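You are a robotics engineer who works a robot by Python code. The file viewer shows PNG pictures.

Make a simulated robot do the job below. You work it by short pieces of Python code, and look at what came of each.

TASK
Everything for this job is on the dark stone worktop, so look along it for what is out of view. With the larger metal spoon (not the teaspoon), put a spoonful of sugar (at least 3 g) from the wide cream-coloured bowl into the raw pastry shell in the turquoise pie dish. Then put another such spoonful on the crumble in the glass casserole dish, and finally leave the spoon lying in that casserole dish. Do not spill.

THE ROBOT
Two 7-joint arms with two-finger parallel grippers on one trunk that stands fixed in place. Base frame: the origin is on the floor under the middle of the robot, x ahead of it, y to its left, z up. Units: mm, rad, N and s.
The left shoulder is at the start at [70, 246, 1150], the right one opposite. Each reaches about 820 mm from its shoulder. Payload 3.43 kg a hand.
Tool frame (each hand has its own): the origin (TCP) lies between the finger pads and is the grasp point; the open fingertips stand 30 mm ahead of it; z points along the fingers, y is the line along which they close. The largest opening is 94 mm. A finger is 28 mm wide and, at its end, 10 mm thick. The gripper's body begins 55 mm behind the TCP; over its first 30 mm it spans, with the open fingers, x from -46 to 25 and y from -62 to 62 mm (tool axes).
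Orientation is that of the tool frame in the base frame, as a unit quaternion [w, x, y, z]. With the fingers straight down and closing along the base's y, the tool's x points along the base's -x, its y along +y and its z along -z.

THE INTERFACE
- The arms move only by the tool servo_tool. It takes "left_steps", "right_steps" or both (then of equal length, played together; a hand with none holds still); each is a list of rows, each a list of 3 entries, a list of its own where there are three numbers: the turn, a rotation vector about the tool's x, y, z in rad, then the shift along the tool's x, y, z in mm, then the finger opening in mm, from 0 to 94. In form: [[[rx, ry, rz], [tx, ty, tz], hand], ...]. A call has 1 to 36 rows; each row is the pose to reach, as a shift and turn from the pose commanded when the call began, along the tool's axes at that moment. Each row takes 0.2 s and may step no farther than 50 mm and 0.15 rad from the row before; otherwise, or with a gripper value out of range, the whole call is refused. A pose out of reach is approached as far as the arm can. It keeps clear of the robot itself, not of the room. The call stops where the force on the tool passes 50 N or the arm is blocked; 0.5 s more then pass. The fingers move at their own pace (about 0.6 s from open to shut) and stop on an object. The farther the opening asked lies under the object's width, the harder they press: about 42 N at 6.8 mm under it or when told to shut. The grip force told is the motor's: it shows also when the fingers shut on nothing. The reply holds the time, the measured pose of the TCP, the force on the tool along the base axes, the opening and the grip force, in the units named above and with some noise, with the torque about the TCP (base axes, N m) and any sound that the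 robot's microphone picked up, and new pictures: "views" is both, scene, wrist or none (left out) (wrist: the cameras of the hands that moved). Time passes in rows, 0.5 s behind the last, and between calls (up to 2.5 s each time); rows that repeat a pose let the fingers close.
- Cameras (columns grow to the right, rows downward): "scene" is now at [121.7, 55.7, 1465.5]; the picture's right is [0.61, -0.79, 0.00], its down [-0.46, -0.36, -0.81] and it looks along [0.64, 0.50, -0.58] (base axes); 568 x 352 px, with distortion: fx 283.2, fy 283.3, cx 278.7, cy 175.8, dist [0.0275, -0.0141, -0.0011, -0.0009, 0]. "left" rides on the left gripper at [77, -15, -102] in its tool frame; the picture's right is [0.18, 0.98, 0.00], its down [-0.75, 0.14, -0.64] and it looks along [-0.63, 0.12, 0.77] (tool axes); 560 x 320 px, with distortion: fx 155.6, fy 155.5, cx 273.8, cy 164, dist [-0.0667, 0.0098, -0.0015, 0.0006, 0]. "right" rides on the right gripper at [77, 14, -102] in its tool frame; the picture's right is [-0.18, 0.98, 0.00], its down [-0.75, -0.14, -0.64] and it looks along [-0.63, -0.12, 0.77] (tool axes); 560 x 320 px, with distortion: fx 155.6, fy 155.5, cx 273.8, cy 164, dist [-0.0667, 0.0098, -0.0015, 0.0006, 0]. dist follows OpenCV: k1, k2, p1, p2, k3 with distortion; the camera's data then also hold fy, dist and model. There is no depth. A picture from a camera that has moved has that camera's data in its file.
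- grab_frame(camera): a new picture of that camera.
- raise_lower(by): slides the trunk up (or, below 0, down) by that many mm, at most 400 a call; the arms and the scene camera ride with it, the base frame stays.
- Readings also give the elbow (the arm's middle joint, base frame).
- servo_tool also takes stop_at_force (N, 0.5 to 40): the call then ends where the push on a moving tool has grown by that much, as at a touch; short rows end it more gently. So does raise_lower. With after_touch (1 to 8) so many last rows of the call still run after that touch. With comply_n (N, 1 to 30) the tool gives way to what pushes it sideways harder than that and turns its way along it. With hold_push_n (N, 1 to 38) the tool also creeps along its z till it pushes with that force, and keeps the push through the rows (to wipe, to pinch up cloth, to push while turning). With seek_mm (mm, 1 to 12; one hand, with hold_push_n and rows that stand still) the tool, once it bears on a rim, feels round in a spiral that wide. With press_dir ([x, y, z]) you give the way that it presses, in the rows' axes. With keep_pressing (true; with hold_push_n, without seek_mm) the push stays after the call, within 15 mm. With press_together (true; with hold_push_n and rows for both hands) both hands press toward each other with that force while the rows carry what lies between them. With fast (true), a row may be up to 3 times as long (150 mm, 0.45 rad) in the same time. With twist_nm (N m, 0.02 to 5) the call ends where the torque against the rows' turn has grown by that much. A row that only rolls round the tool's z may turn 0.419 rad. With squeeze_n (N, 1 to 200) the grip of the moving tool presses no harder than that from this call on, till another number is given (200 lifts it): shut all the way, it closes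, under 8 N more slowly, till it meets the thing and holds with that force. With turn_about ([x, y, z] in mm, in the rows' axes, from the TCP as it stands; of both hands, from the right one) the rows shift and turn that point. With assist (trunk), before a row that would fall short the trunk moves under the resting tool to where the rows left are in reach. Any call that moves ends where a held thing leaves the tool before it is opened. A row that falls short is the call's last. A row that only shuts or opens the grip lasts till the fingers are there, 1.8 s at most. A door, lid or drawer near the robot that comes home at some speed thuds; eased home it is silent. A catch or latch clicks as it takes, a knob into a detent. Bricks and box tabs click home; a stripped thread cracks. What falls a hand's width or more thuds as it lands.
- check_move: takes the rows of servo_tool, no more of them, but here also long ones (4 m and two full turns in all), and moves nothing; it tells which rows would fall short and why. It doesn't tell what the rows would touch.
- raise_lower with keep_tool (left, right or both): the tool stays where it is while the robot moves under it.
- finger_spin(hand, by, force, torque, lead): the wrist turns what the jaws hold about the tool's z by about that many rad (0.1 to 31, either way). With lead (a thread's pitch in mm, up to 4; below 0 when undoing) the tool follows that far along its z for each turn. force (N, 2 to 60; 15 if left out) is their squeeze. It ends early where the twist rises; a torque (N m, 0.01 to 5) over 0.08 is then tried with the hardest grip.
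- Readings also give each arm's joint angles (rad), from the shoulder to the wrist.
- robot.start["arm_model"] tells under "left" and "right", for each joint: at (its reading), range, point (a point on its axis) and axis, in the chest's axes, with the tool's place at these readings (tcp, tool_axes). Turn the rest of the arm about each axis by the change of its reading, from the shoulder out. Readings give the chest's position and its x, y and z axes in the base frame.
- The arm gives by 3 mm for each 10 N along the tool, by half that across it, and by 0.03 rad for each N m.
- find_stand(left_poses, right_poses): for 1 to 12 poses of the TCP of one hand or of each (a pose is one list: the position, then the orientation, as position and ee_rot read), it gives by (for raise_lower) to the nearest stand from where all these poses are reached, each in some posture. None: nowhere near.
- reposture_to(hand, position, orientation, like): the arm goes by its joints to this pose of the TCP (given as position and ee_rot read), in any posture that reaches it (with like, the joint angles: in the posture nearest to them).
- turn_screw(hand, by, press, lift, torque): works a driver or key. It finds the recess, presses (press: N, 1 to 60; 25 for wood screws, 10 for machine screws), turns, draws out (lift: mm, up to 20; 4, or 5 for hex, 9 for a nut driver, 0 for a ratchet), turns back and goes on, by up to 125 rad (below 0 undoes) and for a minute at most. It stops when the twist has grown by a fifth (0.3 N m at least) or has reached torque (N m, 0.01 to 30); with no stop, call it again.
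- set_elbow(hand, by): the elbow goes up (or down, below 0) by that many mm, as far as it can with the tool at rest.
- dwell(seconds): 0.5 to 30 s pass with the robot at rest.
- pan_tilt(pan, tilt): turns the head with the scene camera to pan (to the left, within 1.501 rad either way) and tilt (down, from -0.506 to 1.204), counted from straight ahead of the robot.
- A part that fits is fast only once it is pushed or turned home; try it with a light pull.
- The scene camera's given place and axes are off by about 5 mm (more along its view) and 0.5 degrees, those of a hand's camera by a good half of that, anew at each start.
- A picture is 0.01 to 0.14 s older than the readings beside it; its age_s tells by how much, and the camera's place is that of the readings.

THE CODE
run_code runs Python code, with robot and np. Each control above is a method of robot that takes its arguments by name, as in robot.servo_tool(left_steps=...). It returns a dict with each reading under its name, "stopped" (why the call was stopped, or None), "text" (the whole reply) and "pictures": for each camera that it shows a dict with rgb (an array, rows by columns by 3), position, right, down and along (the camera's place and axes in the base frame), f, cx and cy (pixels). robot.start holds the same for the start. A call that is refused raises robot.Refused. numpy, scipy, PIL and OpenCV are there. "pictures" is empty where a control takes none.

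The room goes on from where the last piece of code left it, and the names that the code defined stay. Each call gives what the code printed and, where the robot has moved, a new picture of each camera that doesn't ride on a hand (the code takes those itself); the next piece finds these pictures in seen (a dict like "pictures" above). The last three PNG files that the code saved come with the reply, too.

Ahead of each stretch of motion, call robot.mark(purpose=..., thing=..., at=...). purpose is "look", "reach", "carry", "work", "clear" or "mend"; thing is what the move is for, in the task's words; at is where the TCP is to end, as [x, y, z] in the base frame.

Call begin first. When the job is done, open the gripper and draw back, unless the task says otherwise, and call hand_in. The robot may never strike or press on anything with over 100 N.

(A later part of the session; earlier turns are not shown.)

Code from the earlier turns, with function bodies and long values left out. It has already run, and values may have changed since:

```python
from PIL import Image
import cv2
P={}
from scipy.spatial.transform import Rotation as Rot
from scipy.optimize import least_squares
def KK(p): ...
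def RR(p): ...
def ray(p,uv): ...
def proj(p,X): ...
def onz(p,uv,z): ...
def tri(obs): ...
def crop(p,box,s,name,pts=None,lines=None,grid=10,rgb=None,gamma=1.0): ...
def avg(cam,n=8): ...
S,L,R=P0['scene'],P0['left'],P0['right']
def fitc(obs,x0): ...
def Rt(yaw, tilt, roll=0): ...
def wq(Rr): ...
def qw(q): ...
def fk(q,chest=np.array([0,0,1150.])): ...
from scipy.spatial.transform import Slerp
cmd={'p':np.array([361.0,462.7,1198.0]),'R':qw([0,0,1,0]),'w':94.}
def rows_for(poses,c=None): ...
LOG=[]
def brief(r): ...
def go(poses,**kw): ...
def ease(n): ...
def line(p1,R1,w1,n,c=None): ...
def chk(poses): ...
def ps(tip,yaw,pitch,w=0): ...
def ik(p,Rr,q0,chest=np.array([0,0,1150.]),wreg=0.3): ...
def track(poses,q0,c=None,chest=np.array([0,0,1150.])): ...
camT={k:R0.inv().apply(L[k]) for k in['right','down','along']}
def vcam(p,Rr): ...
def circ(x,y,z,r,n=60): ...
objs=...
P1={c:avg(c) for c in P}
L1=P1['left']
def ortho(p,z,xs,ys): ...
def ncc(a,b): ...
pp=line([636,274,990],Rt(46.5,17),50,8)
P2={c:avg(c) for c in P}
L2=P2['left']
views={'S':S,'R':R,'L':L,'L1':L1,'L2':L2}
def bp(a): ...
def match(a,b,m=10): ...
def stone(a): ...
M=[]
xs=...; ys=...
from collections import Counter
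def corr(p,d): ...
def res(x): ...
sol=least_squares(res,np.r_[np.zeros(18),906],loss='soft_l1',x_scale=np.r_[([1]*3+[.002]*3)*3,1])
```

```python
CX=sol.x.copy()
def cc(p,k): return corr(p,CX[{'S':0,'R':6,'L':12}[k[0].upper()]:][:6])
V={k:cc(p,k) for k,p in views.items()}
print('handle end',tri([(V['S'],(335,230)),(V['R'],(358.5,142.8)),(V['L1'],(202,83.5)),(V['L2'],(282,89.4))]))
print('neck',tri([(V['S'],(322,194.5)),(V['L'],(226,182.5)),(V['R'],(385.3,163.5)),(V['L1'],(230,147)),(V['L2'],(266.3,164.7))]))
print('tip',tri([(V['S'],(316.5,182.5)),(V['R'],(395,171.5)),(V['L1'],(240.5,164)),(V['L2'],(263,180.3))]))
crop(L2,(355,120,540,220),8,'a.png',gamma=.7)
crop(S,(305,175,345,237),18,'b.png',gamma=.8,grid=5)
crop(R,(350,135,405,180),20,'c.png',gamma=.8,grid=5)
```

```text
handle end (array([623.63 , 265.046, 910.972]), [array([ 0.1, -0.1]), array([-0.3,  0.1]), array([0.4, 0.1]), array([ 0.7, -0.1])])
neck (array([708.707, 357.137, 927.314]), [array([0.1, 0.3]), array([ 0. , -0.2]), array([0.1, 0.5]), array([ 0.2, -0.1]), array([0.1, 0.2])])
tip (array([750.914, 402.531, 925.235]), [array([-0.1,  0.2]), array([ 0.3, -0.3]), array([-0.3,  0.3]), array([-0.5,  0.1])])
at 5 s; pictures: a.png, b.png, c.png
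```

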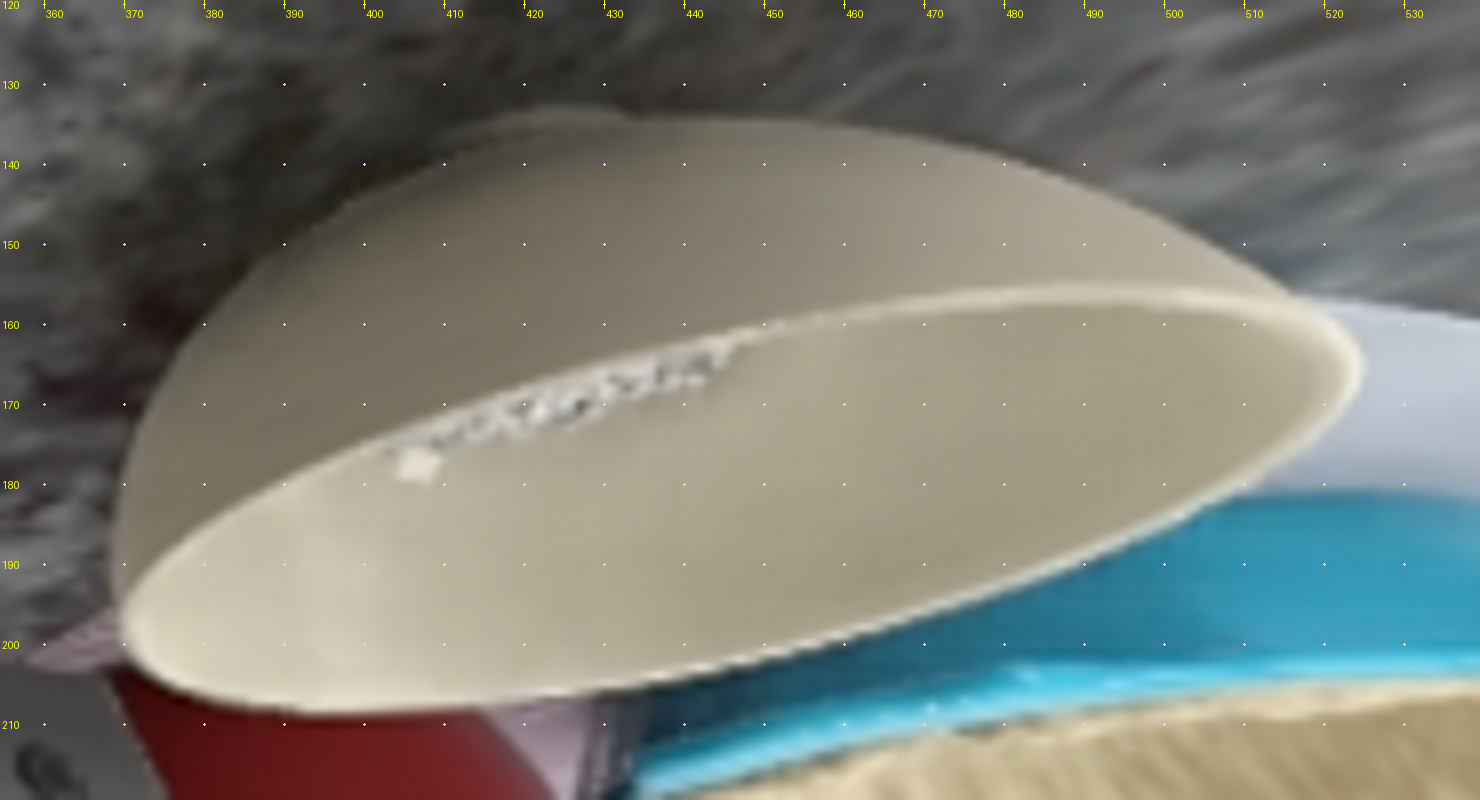

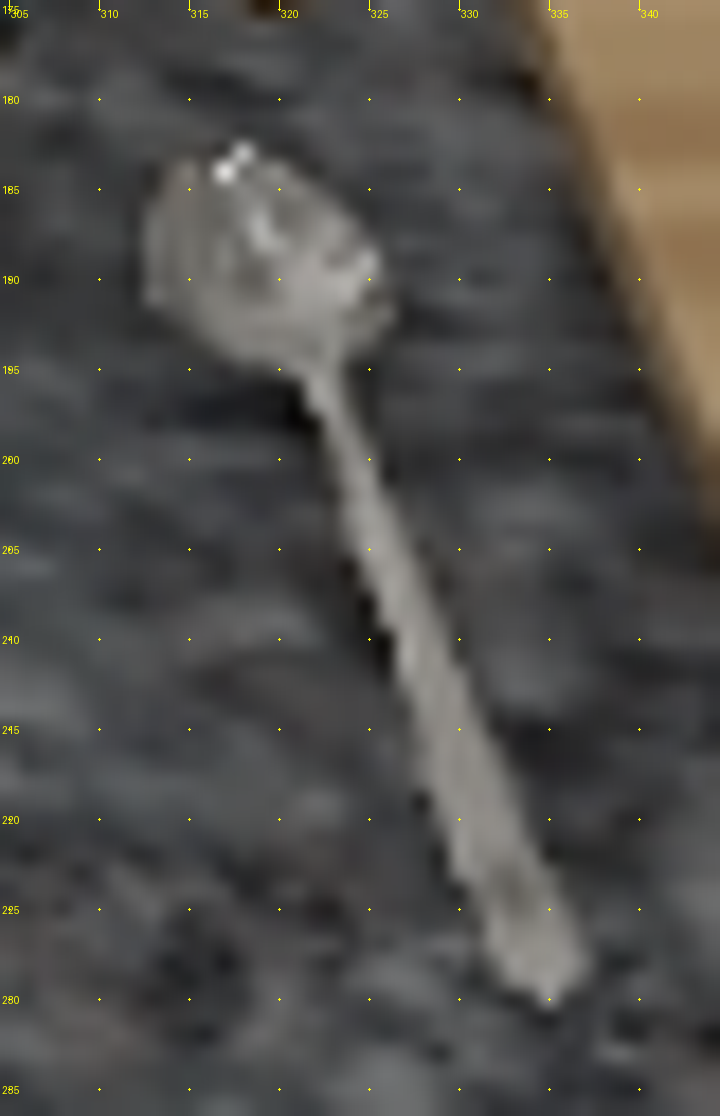

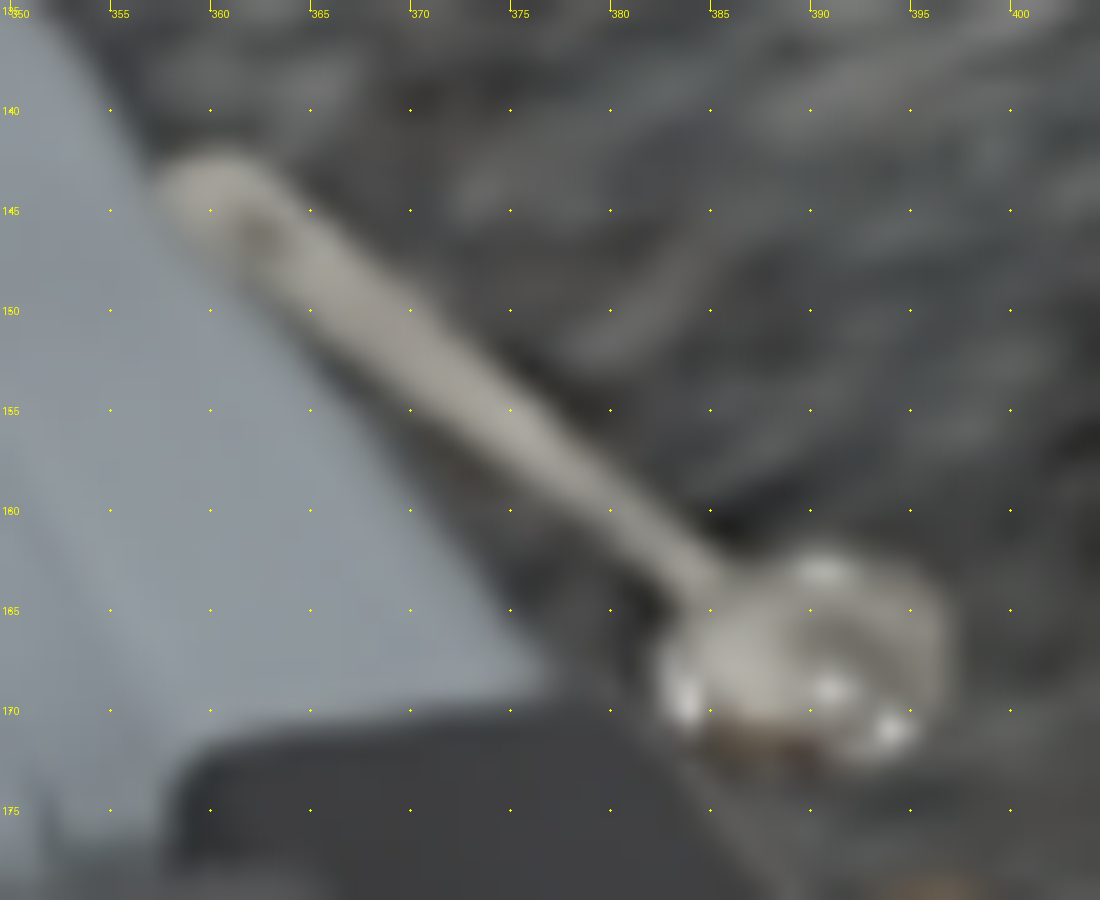

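```python
E=np.array([623.6,265.0,911]);Tp=np.array([750.9,402.5,925.2])
def onplane(p,uv,o,n):
    d=ray(p,uv);return p['position']+d*((o-p['position'])@n)/(d@n)
# vertical plane from the top view
a=onz(V['L2'],(281.2,94),912);b=onz(V['L2'],(266.3,164.7),927);print(a,b,np.degrees(np.arctan2(*(b-a)[[1,0]])))
u=(b-a)*[1,1,0];u/=np.linalg.norm(u);n=np.array([-u[1],u[0],0]);E=onz(V['L2'],(282,89.4),911.5);print(E)
for uv in [(202,83.5),(205.3,90),(210,100),(214.3,110),(216.8,116),(224,133),(226.6,140),(230,147),(240.5,164)]:
    X=onplane(V['L1'],uv,a,n);print(uv,round((X-E)@u,1),round(X[2],1))
for v,l,r_,z in [(94,275.3,287.5,912),(100,274.4,286,913),(110,272.6,283.4,915),(120,271,280.7,917),(130,269.6,277.7,920),(140,268.4,274.8,923),(150,267,271.8,926),(160,265.3,269.4,928),(171,253.6,275.2,926)]:
    A=onz(V['L2'],(l,v),z);B=onz(V['L2'],(r_,v),z);print('s',round(((A+B)/2-E)@u),'w',round((B-A)@n,1),'off',round(((A+B)/2-E)@n,1))
rimobs=[(V['S'],[(221.7,209),(253,188.4),(281,206.5),(250,228.7),(230,195.2),(270,192.3)]),(V['L'],[(225.5,141),(286.5,145),(258,168.8),(240,164.5),(280,160)]),(V['R'],[(427.5,117),(444,131.3),(515.3,69),(499,56),(480,116.8),(500,100)]),(V['L1'],[(294.7,122),(300,141.5),(310,150.8),(350,157.2),(370,151),(390,139.5),(410,119),(418.8,92),(410,69),(390,57.2)]),(V['L2'],[(369.5,198),(380,207.2),(397,208.7),(430,205.9),(460,199.3),(490,189.7),(510,180.3),(524.7,165),(490,154.9),(460,157.8),(420,167.5),(390,179)])]
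B_,e=fitc(rimobs,[504,443,977,75]);print('bowl',B_,e)
print('sugar',fitc([(V['S'],[(233.8,220),(253,208),(270.5,217),(240,211.3),(263,209.5)]),(V['L'],[(240.5,135),(275,136),(258,151),(256,120.6),(246,146.5),(270,146)]),(V['R'],[(471.5,80),(436,112),(450,107.5),(463,95),(467,71)]),(V['L1'],[(311.5,105),(315,118),(325,124.5),(338,127.5),(352,123),(368,113),(378,98),(377,83),(368,70),(352,67),(340,70)]),(V['L2'],[(420,173.5),(440,168)])],[500,400,950,80]))
# outer silhouette -> envelope of the wall
sil={'L2':[(368.4,188),(370,177),(375,165.5),(380,159),(390,149.3),(400,143),(410,138),(418,133.8),(426,132.5),(433,134),(445,134.1),(460,135.2),(470,136.8),(480,139.2),(490,143),(500,147.4),(510,152.8)],'S':[(251,235.2),(240,233.2),(265,231.3),(275,221)],'R':[(421.6,106),(424,93),(430,82.5),(440,73),(450,67),(460,62.7)]}
zs=np.arange(910,978,3.)
for k,pts in sil.items():
    rr=np.array([[np.linalg.norm(onz(V[k],uv,z)[:2]-B_[:2]) for z in zs] for uv in pts]);print(k,dict(zip(zs.astype(int).tolist(),rr.min(0).round(1).tolist())))
print('cass',fitc([(V['S'],[(243,163),(311.5,162),(278,143.5),(276,183),(260,146.5),(300,148.5)]),(V['L'],[(272,177),(243,188),(304,195),(290,181)]),(V['R'],[(413,182),(500,145),(484,133.5),(430,192),(460,183.5),(450,142)]),(V['L1'],[(246,183),(260,172),(285,166.5)])],[700,500,950,110]))
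```

```text
[627.412 268.376 912.   ] [708.85  357.006 927.   ] 47.4219136915165
[624.105 264.487 911.5  ]
(202, 83.5) -0.2 910.9
(205.3, 90) 10.5 910.9
(210, 100) 27.6 912.1
(214.3, 110) 45.3 914.7
(216.8, 116) 56.5 916.6
(224, 133) 91.7 922.4
(226.6, 140) 106.6 926.4
(230, 147) 125.1 927.9
(240.5, 164) 188.1 923.9
s 5 w 12.9 off 0.4
s 12 w 12.6 off 0.5
s 24 w 12.3 off 0.3
s 38 w 11.7 off 0.3
s 52 w 10.2 off 0.1
s 68 w 8.6 off 0.1
s 87 w 6.8 off -0.1
s 110 w 6.3 off 0.0
s 149 w 37.7 off -0.7
bowl [502.851 444.966 979.157  74.989] [-0.7 -1.7 -0.8  1.   0.2 -2.8 -0.1  1.  -0.3  1.1 -0.3  0.  -0.7 -1.  -0.8  0.2  2.4 -0.6 -0.7 -1.   0.4 -0.4 -0.7 -0.4 -0.9 -0.7  0.2 -0.8  2.2
  1.9  1.5 -0.1 -0.1 -0.8 -0.5  1.2  1.4  0.9  1.2]
sugar (array([501.254, 444.099, 934.108,  46.984]), array([ 1.4, -1.4,  1.2,  1.4,  0.2, -2.1,  1.3,  0.6, -0.8, -0.4, -1.3, -0.7, -0.2, -0.2, -3.9, -1.4,  0.8,  1.5, -0.2,  1.9, -0.8,  0.6,  0.9,
       -1.4,  0.2,  0.4,  0.2, -1.6,  3.8]))
L2 {910: 26.0, 913: 30.4, 916: 34.9, 919: 39.4, 922: 43.6, 925: 47.3, 928: 50.0, 931: 52.9, 934: 56.1, 937: 58.3, 940: 60.8, 943: 62.9, 946: 65.1, 949: 66.6, 952: 68.2, 955: 69.1, 958: 70.6, 961: 71.3, 964: 72.1, 967: 73.2, 970: 73.6, 973: 74.8, 976: 76.8}
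S {910: 33.0, 913: 35.7, 916: 38.4, 919: 41.1, 922: 43.8, 925: 46.5, 928: 49.2, 931: 51.8, 934: 54.1, 937: 56.4, 940: 58.8, 943: 60.8, 946: 61.7, 949: 62.7, 952: 63.8, 955: 65.1, 958: 66.4, 961: 67.9, 964: 69.4, 967: 71.1, 970: 72.9, 973: 74.7, 976: 76.6}
R {910: 36.9, 913: 39.5, 916: 42.3, 919: 45.0, 922: 47.8, 925: 50.6, 928: 53.2, 931: 54.9, 934: 56.8, 937: 58.8, 940: 60.9, 943: 63.0, 946: 65.3, 949: 67.6, 952: 70.0, 955: 72.4, 958: 74.4, 961: 76.5, 964: 78.7, 967: 80.9, 970: 83.2, 973: 85.6, 976: 88.0}
cass (array([705.258, 521.382, 981.565, 108.636]), array([-2.3, -2.9,  2.2,  3.6, -0.8, -1.1, -0. , -1.4,  0.1, -1.4, -1.7, -0.9, -0.8,  1.3,  2.4,  2.5, -0.5,  0.9,  0.8]))
at 5 s; pictures: none, as the robot has not moved
```

```python
Vt=cc(vcam([0,0,0],Rot.identity()),'L');Vn=vcam([0,0,0],Rot.identity())
for c in (Vn,Vt): print(proj(c,[[14,-24.5,30],[14,24.5,30],[14,-47,30],[14,47,30],[-14,47,30]]).round(1).tolist())
G=10;YAW0=47.4;SG=49
Rg=Rt(YAW0,G)
ft=E+u*SG+n*0.3;ft[2]=909.5+0.6+14*np.sin(np.radians(G))
pg=ft-Rg.apply([0,0,30]);print('grasp tcp',pg)
tip0=E+u*188;tip0[2]=924.5
def Rs(yaw,pitch,roll=0): return Rot.from_euler('ZYX',[yaw,pitch,roll],degrees=True)
Rst=Rs(YAW0,0).inv()*Rg
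tipT=Rg.inv().apply(tip0-pg);print(tipT)
def ps(tip,yaw,pitch,roll=0,w=0):
    Rr=Rs(yaw,pitch,roll)*Rst;return (np.array(tip,float)-Rr.apply(tipT),Rr,w)
BC=np.array([502.5,444.7,0])
def bt(x,z,yaw): return BC+[x*np.cos(np.radians(yaw)),x*np.sin(np.radians(yaw)),z]
for yaw in [25,10,0]:
    print('yaw',yaw)
    sc=[ps(bt(-30,990,yaw),yaw,45),ps(bt(-30,927,yaw),yaw,60),ps(bt(0,920,yaw),yaw,47),ps(bt(45,935,yaw),yaw,28),ps(bt(55,1005,yaw),yaw,-3)]
    seq=[(pg,Rg,30),(pg+[0,0,100],Rg,0)]+sc+[ps([365,745,1000],yaw+10,-3),ps([350,745,965],yaw,48,75),ps([350,745,1000],yaw,10)]+sc+[ps([730,521,1005],0,-3),ps([715,521,975],-10,48,75),ps([750,560,950],40,17)]
    chk(seq)
    if yaw==10: track(seq,LOG[-1]['left_joint angles'])
```

```text
[[251.4, 120.7], [303.2, 129.7], [226.4, 116.6], [325.4, 133.7], [315.3, 156.4]]
[[249.3, 120.8], [300.6, 129.8], [224.7, 116.7], [322.7, 133.8], [312.9, 156.2]]
grasp tcp [653.511 296.937 942.075]
[-138.967   -0.247   42.35 ]
yaw 25
left hand would fall short: row 17, 18 (row 17: the arm would meet the robot's body; short by 3.0 mm and 0.052 rad; no clear posture reaches the last pose from here; it does with the tool turned by [0.332, -0.401, 0.0] rad about the base axes; with assist the robot looks for a place from which the rows are in reach)
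yaw 10
left hand would fall short: row 17, 18 (row 17: the arm would meet the robot's body; short by 10.0 mm and 0.192 rad; no clear posture reaches the last pose from here; it does with the tool turned by [0.332, -0.401, 0.0] rad about the base axes; with assist the robot looks for a place from which the rows are in reach)
[654. 297. 942.] [ 2.11 -0.09 -0.22  1.11  0.42 -1.05  1.01] e 0.0 elb [ 332.  226. 1275.] wr [ 631.  273. 1129.]
[ 654.  297. 1042.] [ 2.27 -0.08 -0.21  1.07  0.47 -1.29  1.08] e 0.0 elb [ 309.  229. 1315.] wr [ 631.  273. 1229.]
[ 385.  424. 1104.] [ 2.75  0.29 -0.31  1.6   0.46 -2.07  0.56] e 0.0 elb [ 202.  338. 1393.] wr [ 492.  443. 1260.]
[ 417.  430. 1061.] [ 2.37  0.29 -0.28  1.3   0.74 -2.42  0.72] e 0.0 elb [ 281.  338. 1328.] wr [ 560.  455. 1183.]
[ 418.  430. 1037.] [ 2.5   0.33 -0.26  1.46  0.43 -1.98  0.51] e 0.0 elb [ 255.  347. 1351.] wr [ 531.  450. 1189.]
[ 430.  432. 1018.] [ 2.67  0.35 -0.29  1.67  0.17 -1.47  0.33] e 0.0 elb [ 216.  354. 1377.] wr [ 487.  442. 1199.]
[ 414.  429. 1015.] [ 2.97  0.19 -0.49  2.14  0.15 -0.63 -0.18] e 0.0 elb [ 145.  315. 1423.] wr [ 372.  422. 1200.]
[ 229.  696. 1010.] [ 2.97  0.51 -1.27  1.72  0.54 -0.9  -0.92] e 0.0 elb [ 120.  412. 1384.] wr [ 189.  681. 1195.]
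[ 261.  712. 1075.] [ 1.86 -0.2  -1.32  2.06  0.11 -0.03 -1.08] e 0.0 elb [ 350.  217. 1225.] wr [ 306.  537. 1132.]
[ 213.  721. 1042.] [ 2.78  0.53 -1.27  1.47  0.58 -1.26 -0.9 ] e 0.0 elb [ 161.  418. 1367.] wr [ 213.  721. 1232.]
[ 385.  424. 1104.] [ 2.49 -0.15 -0.74  1.6   0.91 -2.06  0.11] e 0.0 elb [ 263.  222. 1367.] wr [ 492.  443. 1260.]
[ 417.  430. 1061.] [ 2.22 -0.   -0.66  1.3   1.06 -2.41  0.41] e 0.0 elb [ 314.  264. 1308.] wr [ 560.  455. 1183.]
[ 418.  430. 1037.] [ 2.29 -0.08 -0.7   1.46  0.94 -2.    0.12] e 0.0 elb [ 303.  243. 1324.] wr [ 531.  450. 1189.]
[ 430.  432. 1018.] [ 2.38 -0.16 -0.74  1.67  0.93 -1.54 -0.19] e 0.0 elb [ 284.  218. 1345.] wr [ 487.  442. 1199.]
[ 414.  429. 1015.] [ 2.68 -0.24 -0.71  2.14  1.11 -0.86 -0.81] e 0.0 elb [ 217.  197. 1396.] wr [ 372.  422. 1200.]
[ 585.  521. 1015.] [ 2.23  0.14 -0.72  1.2   1.04 -1.2  -0.55] e 0.0 elb [ 308.  305. 1306.] wr [ 542.  521. 1200.]
[ 621.  520. 1085.] [ 1.91 -0.4  -0.98  1.25 -0.1  -0.87 -0.48] e 0.0 elb [ 335.  156. 1228.] wr [ 603.  340. 1142.]
[ 648.  475. 1009.] [ 1.71  0.3  -1.01  0.19  1.68 -2.05  0.93] e 13.6 elb [ 339.  356. 1172.] wr [ 648.  483. 1198.]
yaw 0
left hand would fall short: row 17, 18 (row 17: the arm would meet the robot's body; short by 10.0 mm and 0.192 rad; no clear posture reaches the last pose from here; it does with the tool turned by [0.332, -0.401, 0.0] rad about the base axes; with assist the robot looks for a place from which the rows are in reach)
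at 5 s; pictures: scene
```

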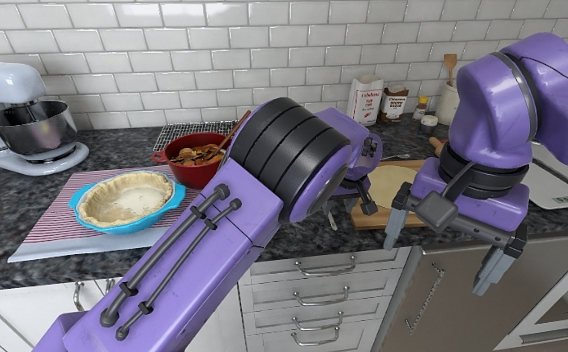

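```python
G=11;Rg=Rt(YAW0,G)
ft=E+u*SG+n*0.3;ft[2]=909.5+14*np.sin(np.radians(G))
pg=ft-Rg.apply([0,0,30]);print(pg)
robot.mark(purpose='reach',thing='larger metal spoon',at=pg.round().tolist())
c0=dict(cmd);sl=Slerp([0,1],Rot.concatenate([c0['R'],Rg]));pa=pg+[0,0,4]
ss=[.07,.16,.25,.34,.43,.52,.61,.70,.79,.87,.93,.975,1]
pp=[(c0['p']+(pa-c0['p'])*s,sl(min(1,s*1.2)),50-20*min(1,s*1.5)) for s in ss]+[(pa-[0,0,k],Rg,30) for k in range(1,11)]
r=go(pp,stop_at_force=2.5)
print(r['text'])
P3={c:avg(c) for c in P};L3=cc(P3['left'],'L')
crop(L3,(225,65,325,195),9,'b.png',gamma=.75)
```

```text
[653.162 296.558 941.62 ]
stopped stopped in row 20 (left hand): the force on the tool changed by as much as was asked; the commanded pose now lies on the row's line, as far along as the tool got | t 9.6
  left_position [654.1, 295.8, 941.5]
  left_ee_rot [0.089, -0.401, 0.911, 0.04]
  left_wrist_force [0.6, 0.0, 0.4]
  left_ft_torque [-0.03, -0.02, -0.03]
  left_gripper_width 28.9
  left_finger_force 0.3
  left_joint angles [2.121, -0.105, -0.225, 1.126, 0.412, -1.026, 1.009]
  left_elbow [331.0, 224.8, 1275.1]
  chest position [-0.0, 0.3, 1150.6]
  + left joints allow a turn about the tool's z of [4.712, -2.094]
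  + stopped in row 20 (left hand) the force on the tool changed by as much as was asked; the commanded pose now lies on the row's line, as far along as the tool got
  err [0. 0. 0.] [0. 0. 0.]
time_s: 9.6
left_position: [654.1, 295.8, 941.5]
left_ee_rot: [0.089, -0.401, 0.911, 0.04]
left_wrist_force: [0.6, 0.0, 0.4]
left_ft_torque: [-0.03, -0.02, -0.03]
left_gripper_width: 28.9
left_finger_force: 0.3
left_joint angles: [2.121, -0.105, -0.225, 1.126, 0.412, -1.026, 1.009]
left_elbow: [331.0, 224.8, 1275.1]
right_position: [421.9, 49.6, 1186.9]
right_ee_rot: [0.0, 0.0, 1.0, 0.001]
right_wrist_force: [0.5, 0.0, -0.3]
right_ft_torque: [0.02, 0.0, 0.03]
right_gripper_width: 93.8
right_finger_force: 0.1
right_joint angles: [2.503, 0.079, 1.145, 1.429, 1.97, 1.805, -2.609]
right_elbow: [252.9, -241.0, 1376.9]
left joints allow a turn about the tool's z of: [4.712, -2.094]
trunk travel left (down, up): [-731.0, 109.0]
chest position: [-0.0, 0.3, 1150.6]
chest axes: [[1.0, 0.0, 0.0], [0.0, 1.0, 0.0], [0.0, 0.0, 1.0]]
head pan, tilt: [0.66, 0.625]
stopped in row 20 (left hand): the force on the tool changed by as much as was asked; the commanded pose now lies on the row's line, as far along as the tool got
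at 10 s; pictures: scene, b.png
```

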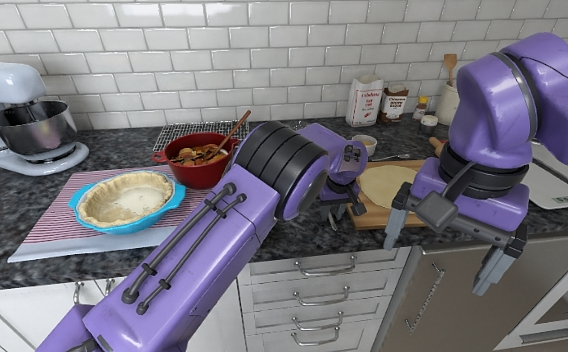

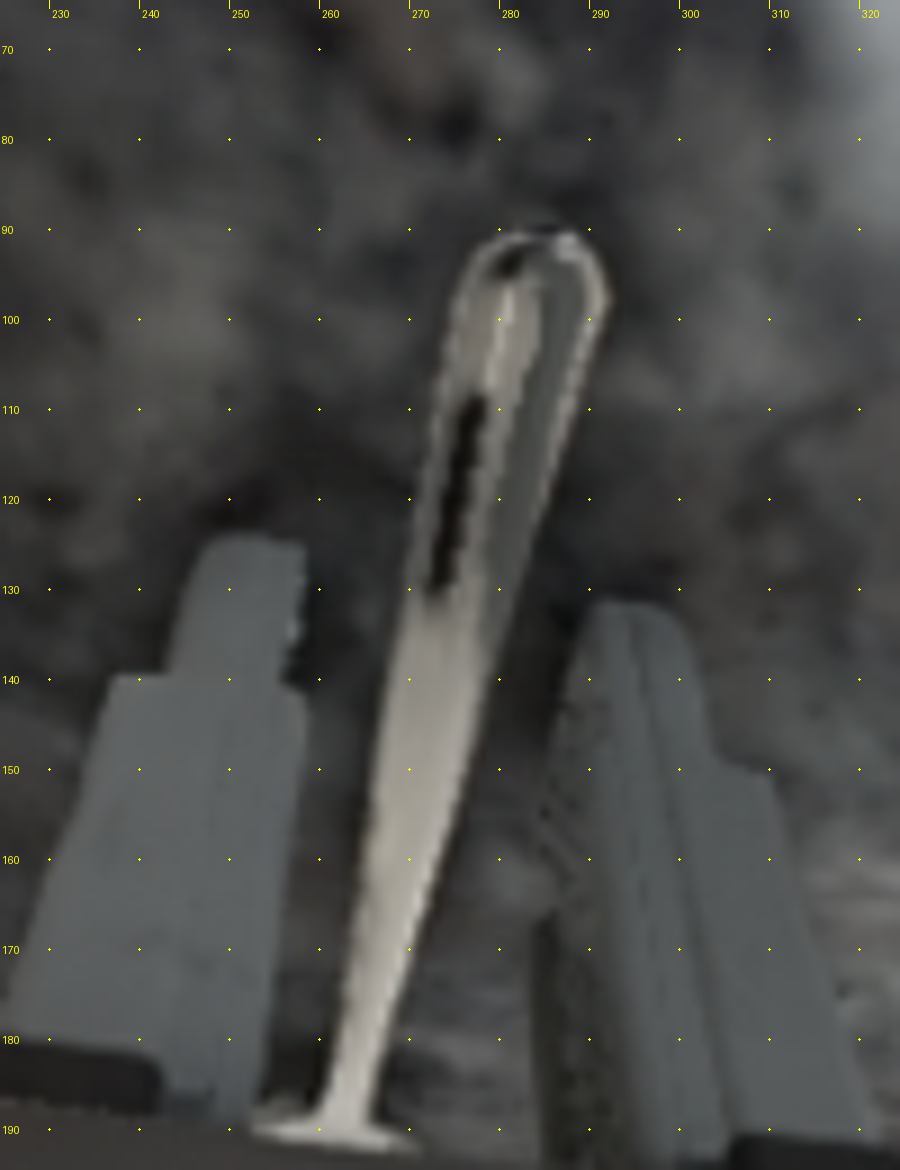

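```python
cmd.update(p=np.array([pg[0],pg[1],941.4]),R=Rg,w=30.)
p1=cmd['p']+[0,0,0.4]
r=go([(p1,Rg,20),(p1,Rg,10),(p1,Rg,0)])
P4={c:avg(c) for c in P};L4=cc(P4['left'],'L')
crop(L4,(225,65,325,195),9,'b.png',gamma=.75)
def tcp_of(p):
    A=RR(p).T;U,_,Vh=np.linalg.svd(A@np.array([camT[k] for k in['right','down','along']]));Rm=Rot.from_matrix(U@Vh)
    return p['position']-Rm.apply(camT['position']),Rm
for PP,l in zip([P1,P2,P3,P4],LOG): print(tcp_of(PP['left'])[0],l['left_position'])
```

```text
stopped None | t 10.8
  left_position [654.6, 296.8, 942.6]
  left_ee_rot [0.089, -0.401, 0.911, 0.04]
  left_wrist_force [-1.0, -0.5, 0.4]
  left_ft_torque [0.02, -0.04, 0.0]
  left_gripper_width 10.0
  left_finger_force 41.0
  left_joint angles [2.122, -0.103, -0.225, 1.129, 0.412, -1.026, 1.005]
  left_elbow [331.0, 224.8, 1275.1]
  chest position [-0.0, 0.3, 1150.7]
  + left_mean force [-0.31, -0.39, 0.31]
  + right_mean force [-0.35, 0.22, -0.27]
  + left joints allow a turn about the tool's z of [4.712, -2.094]
  err [1.438 0.242 0.8  ] [ 0.004 -0.001  0.002]
[ 545.46   352.469 1063.799] [546.0, 353.1, 1064.8]
[636.048 273.409 989.191] [636.2, 272.7, 989.7]
[653.407 296.27  941.947] [654.1, 295.8, 941.5]
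[652.853 297.219 942.073] [654.6, 296.8, 942.6]
at 11 s; pictures: scene, b.png
```

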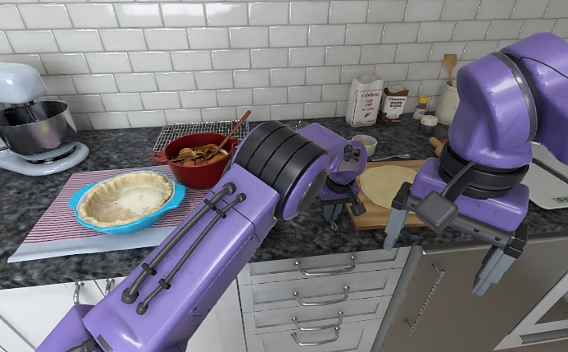

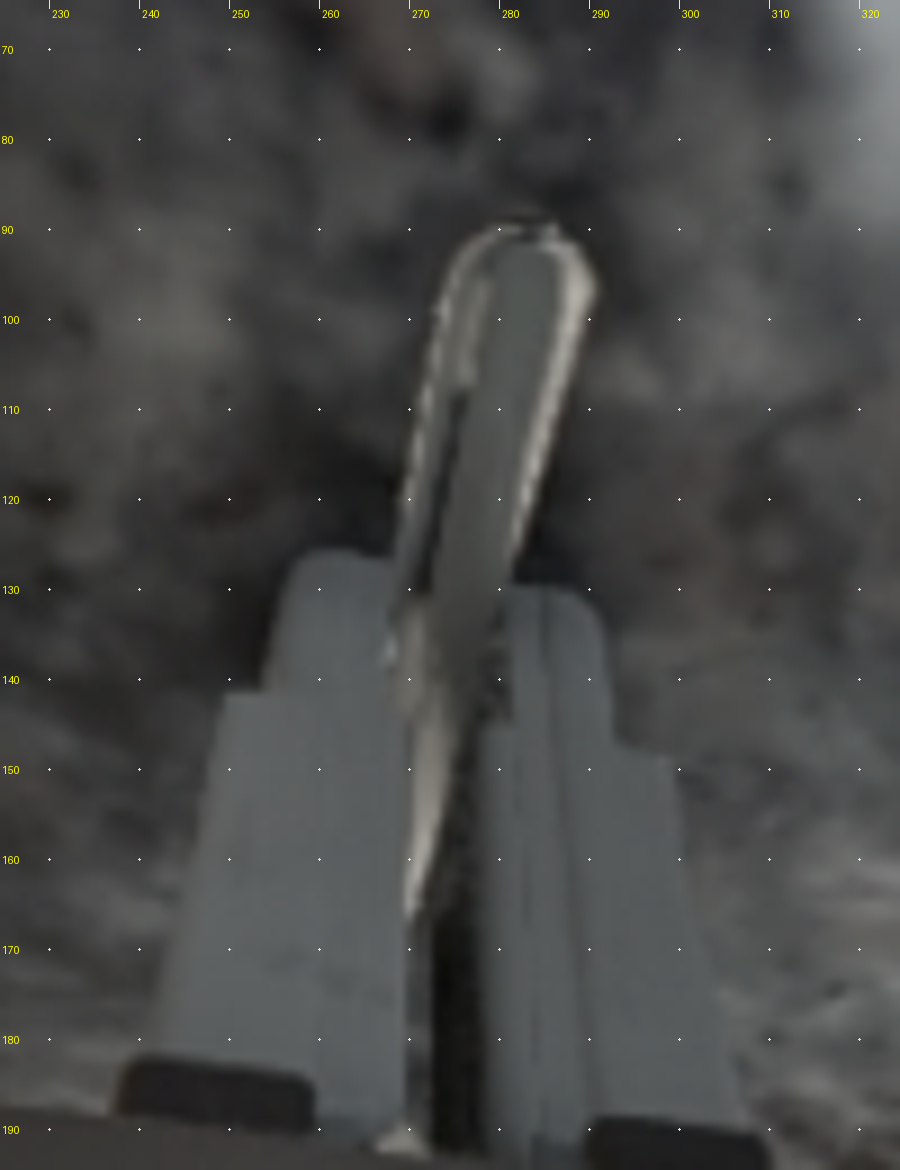

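```python
from scipy.interpolate import PchipInterpolator,BSpline
Rst=Rs(YAW0,0).inv()*Rg;tipT=Rg.inv().apply(tip0-cmd['p']);print(tipT)
def curve(keys,kind='b',m=400):
    K=np.array(keys,float);N=len(K);t=np.linspace(0,1,m)
    if kind=='b':
        k=min(3,N-1);kn=np.r_[[0]*k,np.linspace(0,1,N-k+1),[1]*k];return BSpline(kn,K,k)(t)
    d=np.r_[0,np.cumsum(np.linalg.norm(np.diff(K,axis=0)*[1,1,1,2,2,2],axis=1))];return PchipInterpolator(d/d[-1],K)(t)
def timed(C,n,ramp=0.3,wr=2.5):
    d=np.r_[0,np.cumsum(np.linalg.norm(np.diff(C,axis=0)*[1,1,1,wr,wr,wr],axis=1))];d/=d[-1]
    t=np.linspace(0,1,2001);v=np.sin(np.pi/2*np.minimum(1,np.minimum(t,1-t)/ramp))**2+1e-3;s=np.cumsum(v);s=(s-s[0])/(s[-1]-s[0])
    ss=np.interp(np.arange(1,n+1)/n,t,s);return np.array([np.interp(ss,d,C[:,i]) for i in range(6)]).T
def poses(K,w=0): return [ps(k[:3],*k[3:],w=w) for k in K]
def steps(pp):
    a=[(cmd['p'],cmd['R'],0)]+pp
    print('max step',max(np.linalg.norm(a[i+1][0]-a[i][0]) for i in range(len(pp))).round(1),max((a[i+1][1]*a[i][1].inv()).magnitude() for i in range(len(pp))))
YS=10
K=timed(curve([[*tip0,YAW0,0,0],[*(tip0+[0,0,60]),YAW0,0,0],[740,400,1040,42,2,0],[560,430,1030,20,25,0],[*bt(-25,995,YS),YS,48,0]]),17)
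print(K.round());pp=poses(K);steps(pp);c=chk(pp)
if 'every row' in c['text']:
    robot.mark(purpose='carry',thing='larger metal spoon to the sugar bowl',at=pp[-1][0].round().tolist())
    r=go(pp);KC=K[-1]
    P5={c:cc(avg(c),c) for c in P}
def spoon_lines(p=None,Rr=None):
    p=cmd['p'] if p is None else p;Rr=cmd['R'] if Rr is None else Rr
    a=np.linspace(0,2*np.pi,40)
    rim=np.c_[-31.5+31.5*np.cos(a),19*np.sin(a),1.5-1.5*np.cos(a)]
    h=np.array([[s-188,0,z-924.5] for s,z in[(0,911.5),(10,911.5),(28,912.6),(45,915.2),(56,917.1),(92,922.9),(107,926.9),(125,928)]])
    return [p+Rr.apply(tipT+Rst.inv().apply(o)) for o in(rim,h)]
def around(p,X,w,h):
    uv=proj(p,X)[0];return (int(uv[0]-w/2),int(uv[1]-h/2),int(uv[0]-w/2)+w,int(uv[1]-h/2)+h)
sp=spoon_lines()
crop(P5['scene'],around(P5['scene'],sp[1][-1],120,110),9,'a.png',lines=[proj(P5['scene'],o) for o in sp])
crop(P5['left'],(195,25,375,195),6,'b.png',gamma=.75)
crop(P5['right'],around(P5['right'],sp[1][-1],130,130),8,'c.png',lines=[proj(P5['right'],o) for o in sp])
```

```text
[-138.764   -0.247   44.597]
[[ 751.  403.  926.   47.    0.    0.]
 [ 751.  403.  932.   47.    0.    0.]
 [ 751.  403.  948.   47.    0.    0.]
 [ 748.  403.  973.   46.    0.    0.]
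 [ 737.  403. 1001.   44.    2.    0.]
 [ 713.  406. 1019.   40.    5.    0.]
 [ 685.  410. 1026.   36.    9.    0.]
 [ 655.  415. 1029.   32.   13.    0.]
 [ 626.  419. 1029.   28.   17.    0.]
 [ 597.  423. 1026.   25.   22.    0.]
 [ 569.  428. 1022.   21.   27.    0.]
 [ 541.  432. 1016.   18.   33.    0.]
 [ 516.  435. 1009.   15.   38.    0.]
 [ 496.  438. 1002.   12.   43.    0.]
 [ 484.  440.  997.   11.   46.    0.]
 [ 479.  440.  995.   10.   48.    0.]
 [ 478.  440.  995.   10.   48.    0.]]
max step 40.6 0.1139047549430662
every row is in reach
stopped None | t 14.5
  left_position [395.7, 426.3, 1113.8]
  left_ee_rot [-0.318, -0.082, 0.944, -0.028]
  left_wrist_force [0.0, 0.4, -0.8]
  left_ft_torque [0.01, 0.01, 0.01]
  left_gripper_width 10.0
  left_finger_force 40.9
  left_joint angles [2.691, 0.286, -0.304, 1.513, 0.541, -2.189, 0.613]
  left_elbow [216.6, 336.9, 1386.1]
  chest position [-0.0, 0.4, 1150.6]
  + left joints allow a turn about the tool's z of [4.712, -2.967]
  err [ 0.57   0.282 -0.327] [-0.001  0.004 -0.001]
at 15 s; pictures: scene, a.png, b.png, c.png
```

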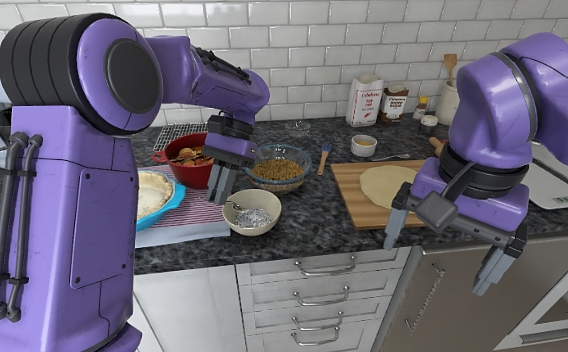

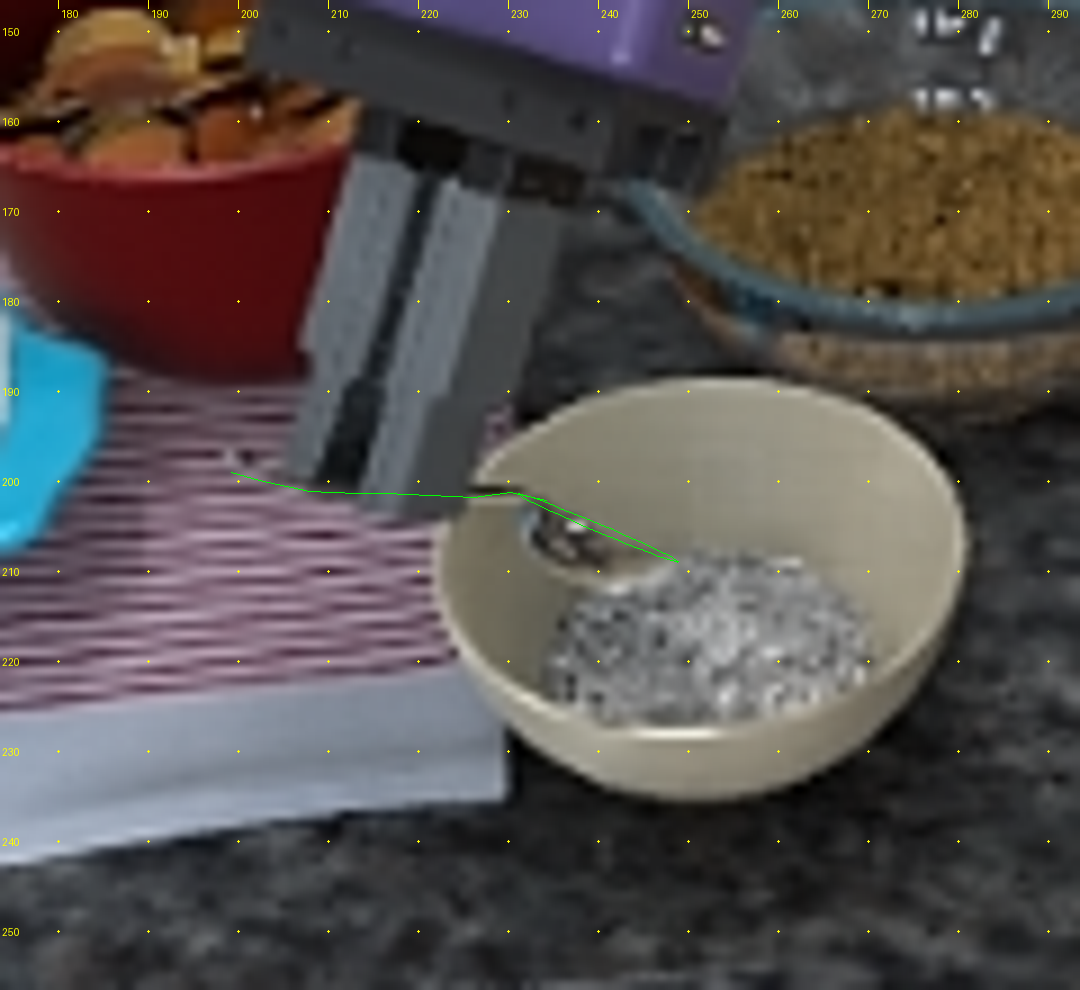

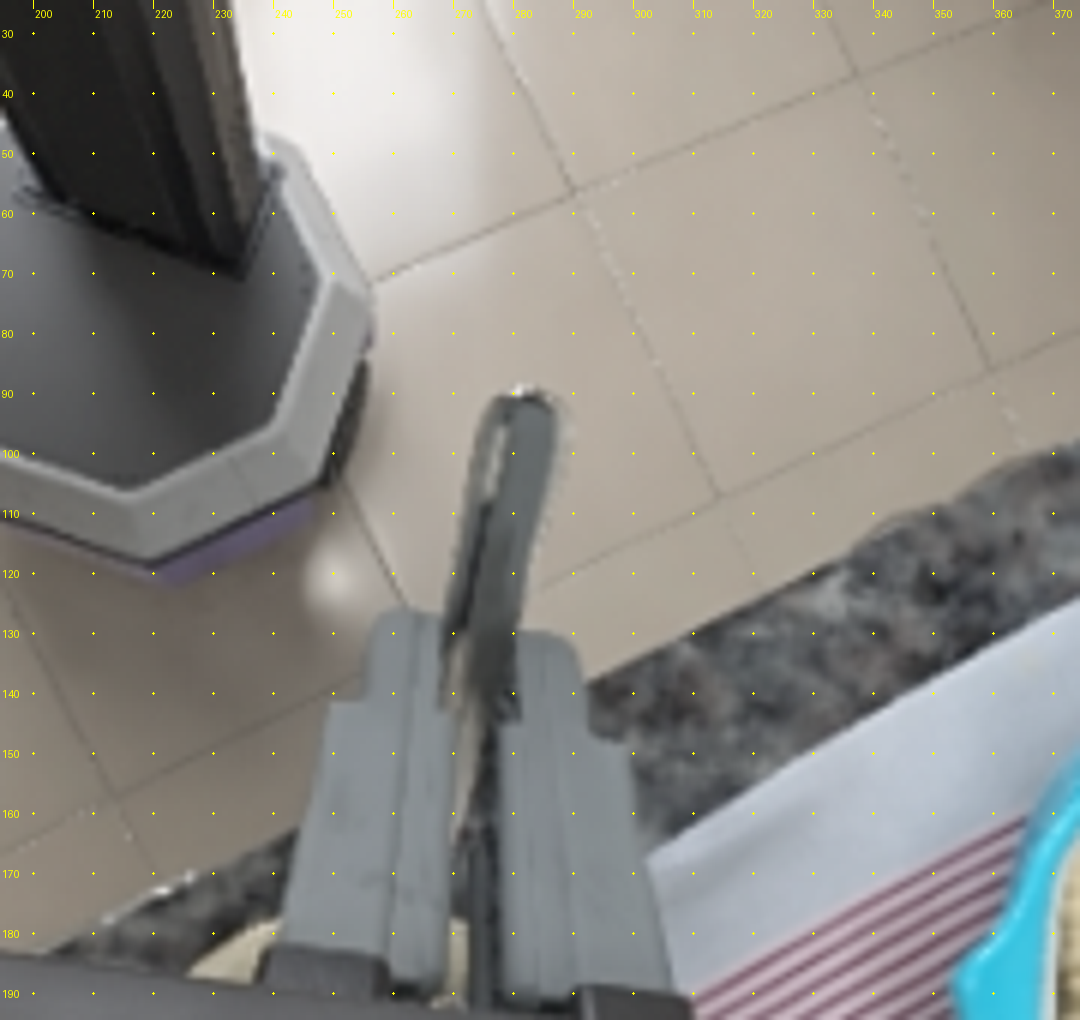

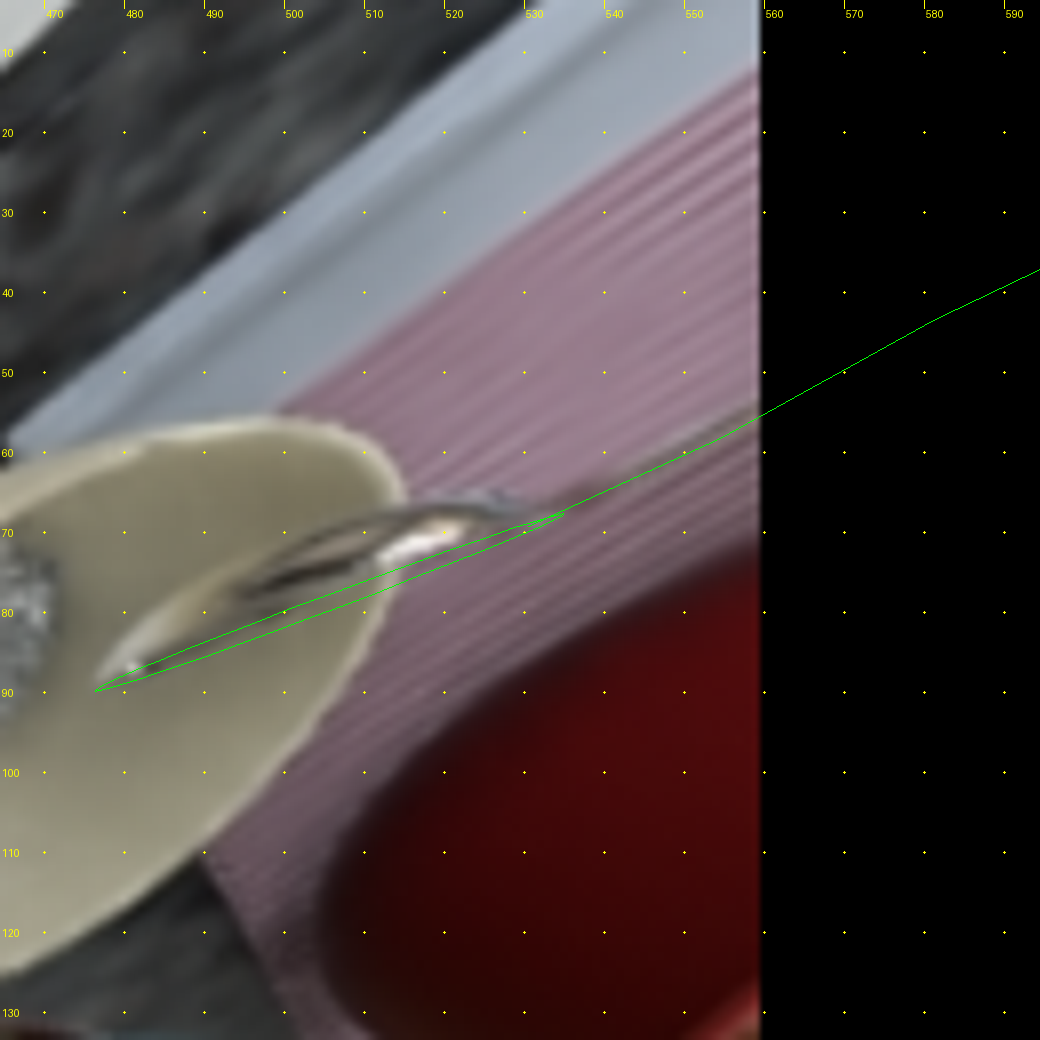

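```python
def dif(a,b):
    a=a.astype(float);b=b.astype(float);g=np.median(a/(b+1),axis=(0,1));return np.clip(abs(a-b*g)*4,0,255)
def vs(ims,name):
    W=max(i.width for i in ims);o=Image.new('RGB',(W,sum(i.height for i in ims)));y=0
    for i in ims:o.paste(i,(0,y));y+=i.height
    o.save(name)
def hs(ims,name):
    H=max(i.height for i in ims);o=Image.new('RGB',(sum(i.width for i in ims),H));y=0
    for i in ims:o.paste(i,(y,0));y+=i.width
    o.save(name)
b1=(192,190,258,216);b2=(468,55,552,97)
vs([crop(P5['scene'],b1,20,None,grid=5),crop(P5['scene'],b1,20,None,grid=5,rgb=dif(P5['scene']['rgb'],S['rgb']))],'a.png')
vs([crop(P5['right'],b2,14,None,grid=5),crop(P5['right'],b2,14,None,grid=5,rgb=dif(P5['right']['rgb'],R['rgb']))],'b.png')
print(proj(P5['scene'],KC[:3]),proj(P5['right'],KC[:3]))
print(tcp_of(avg('left',16))[0]-cmd['p'])
```

```text
[[245.615 207.921]] [[479.673  89.104]]
[ 0.456  1.006 -0.478]
at 15 s; pictures: a.png, b.png
```

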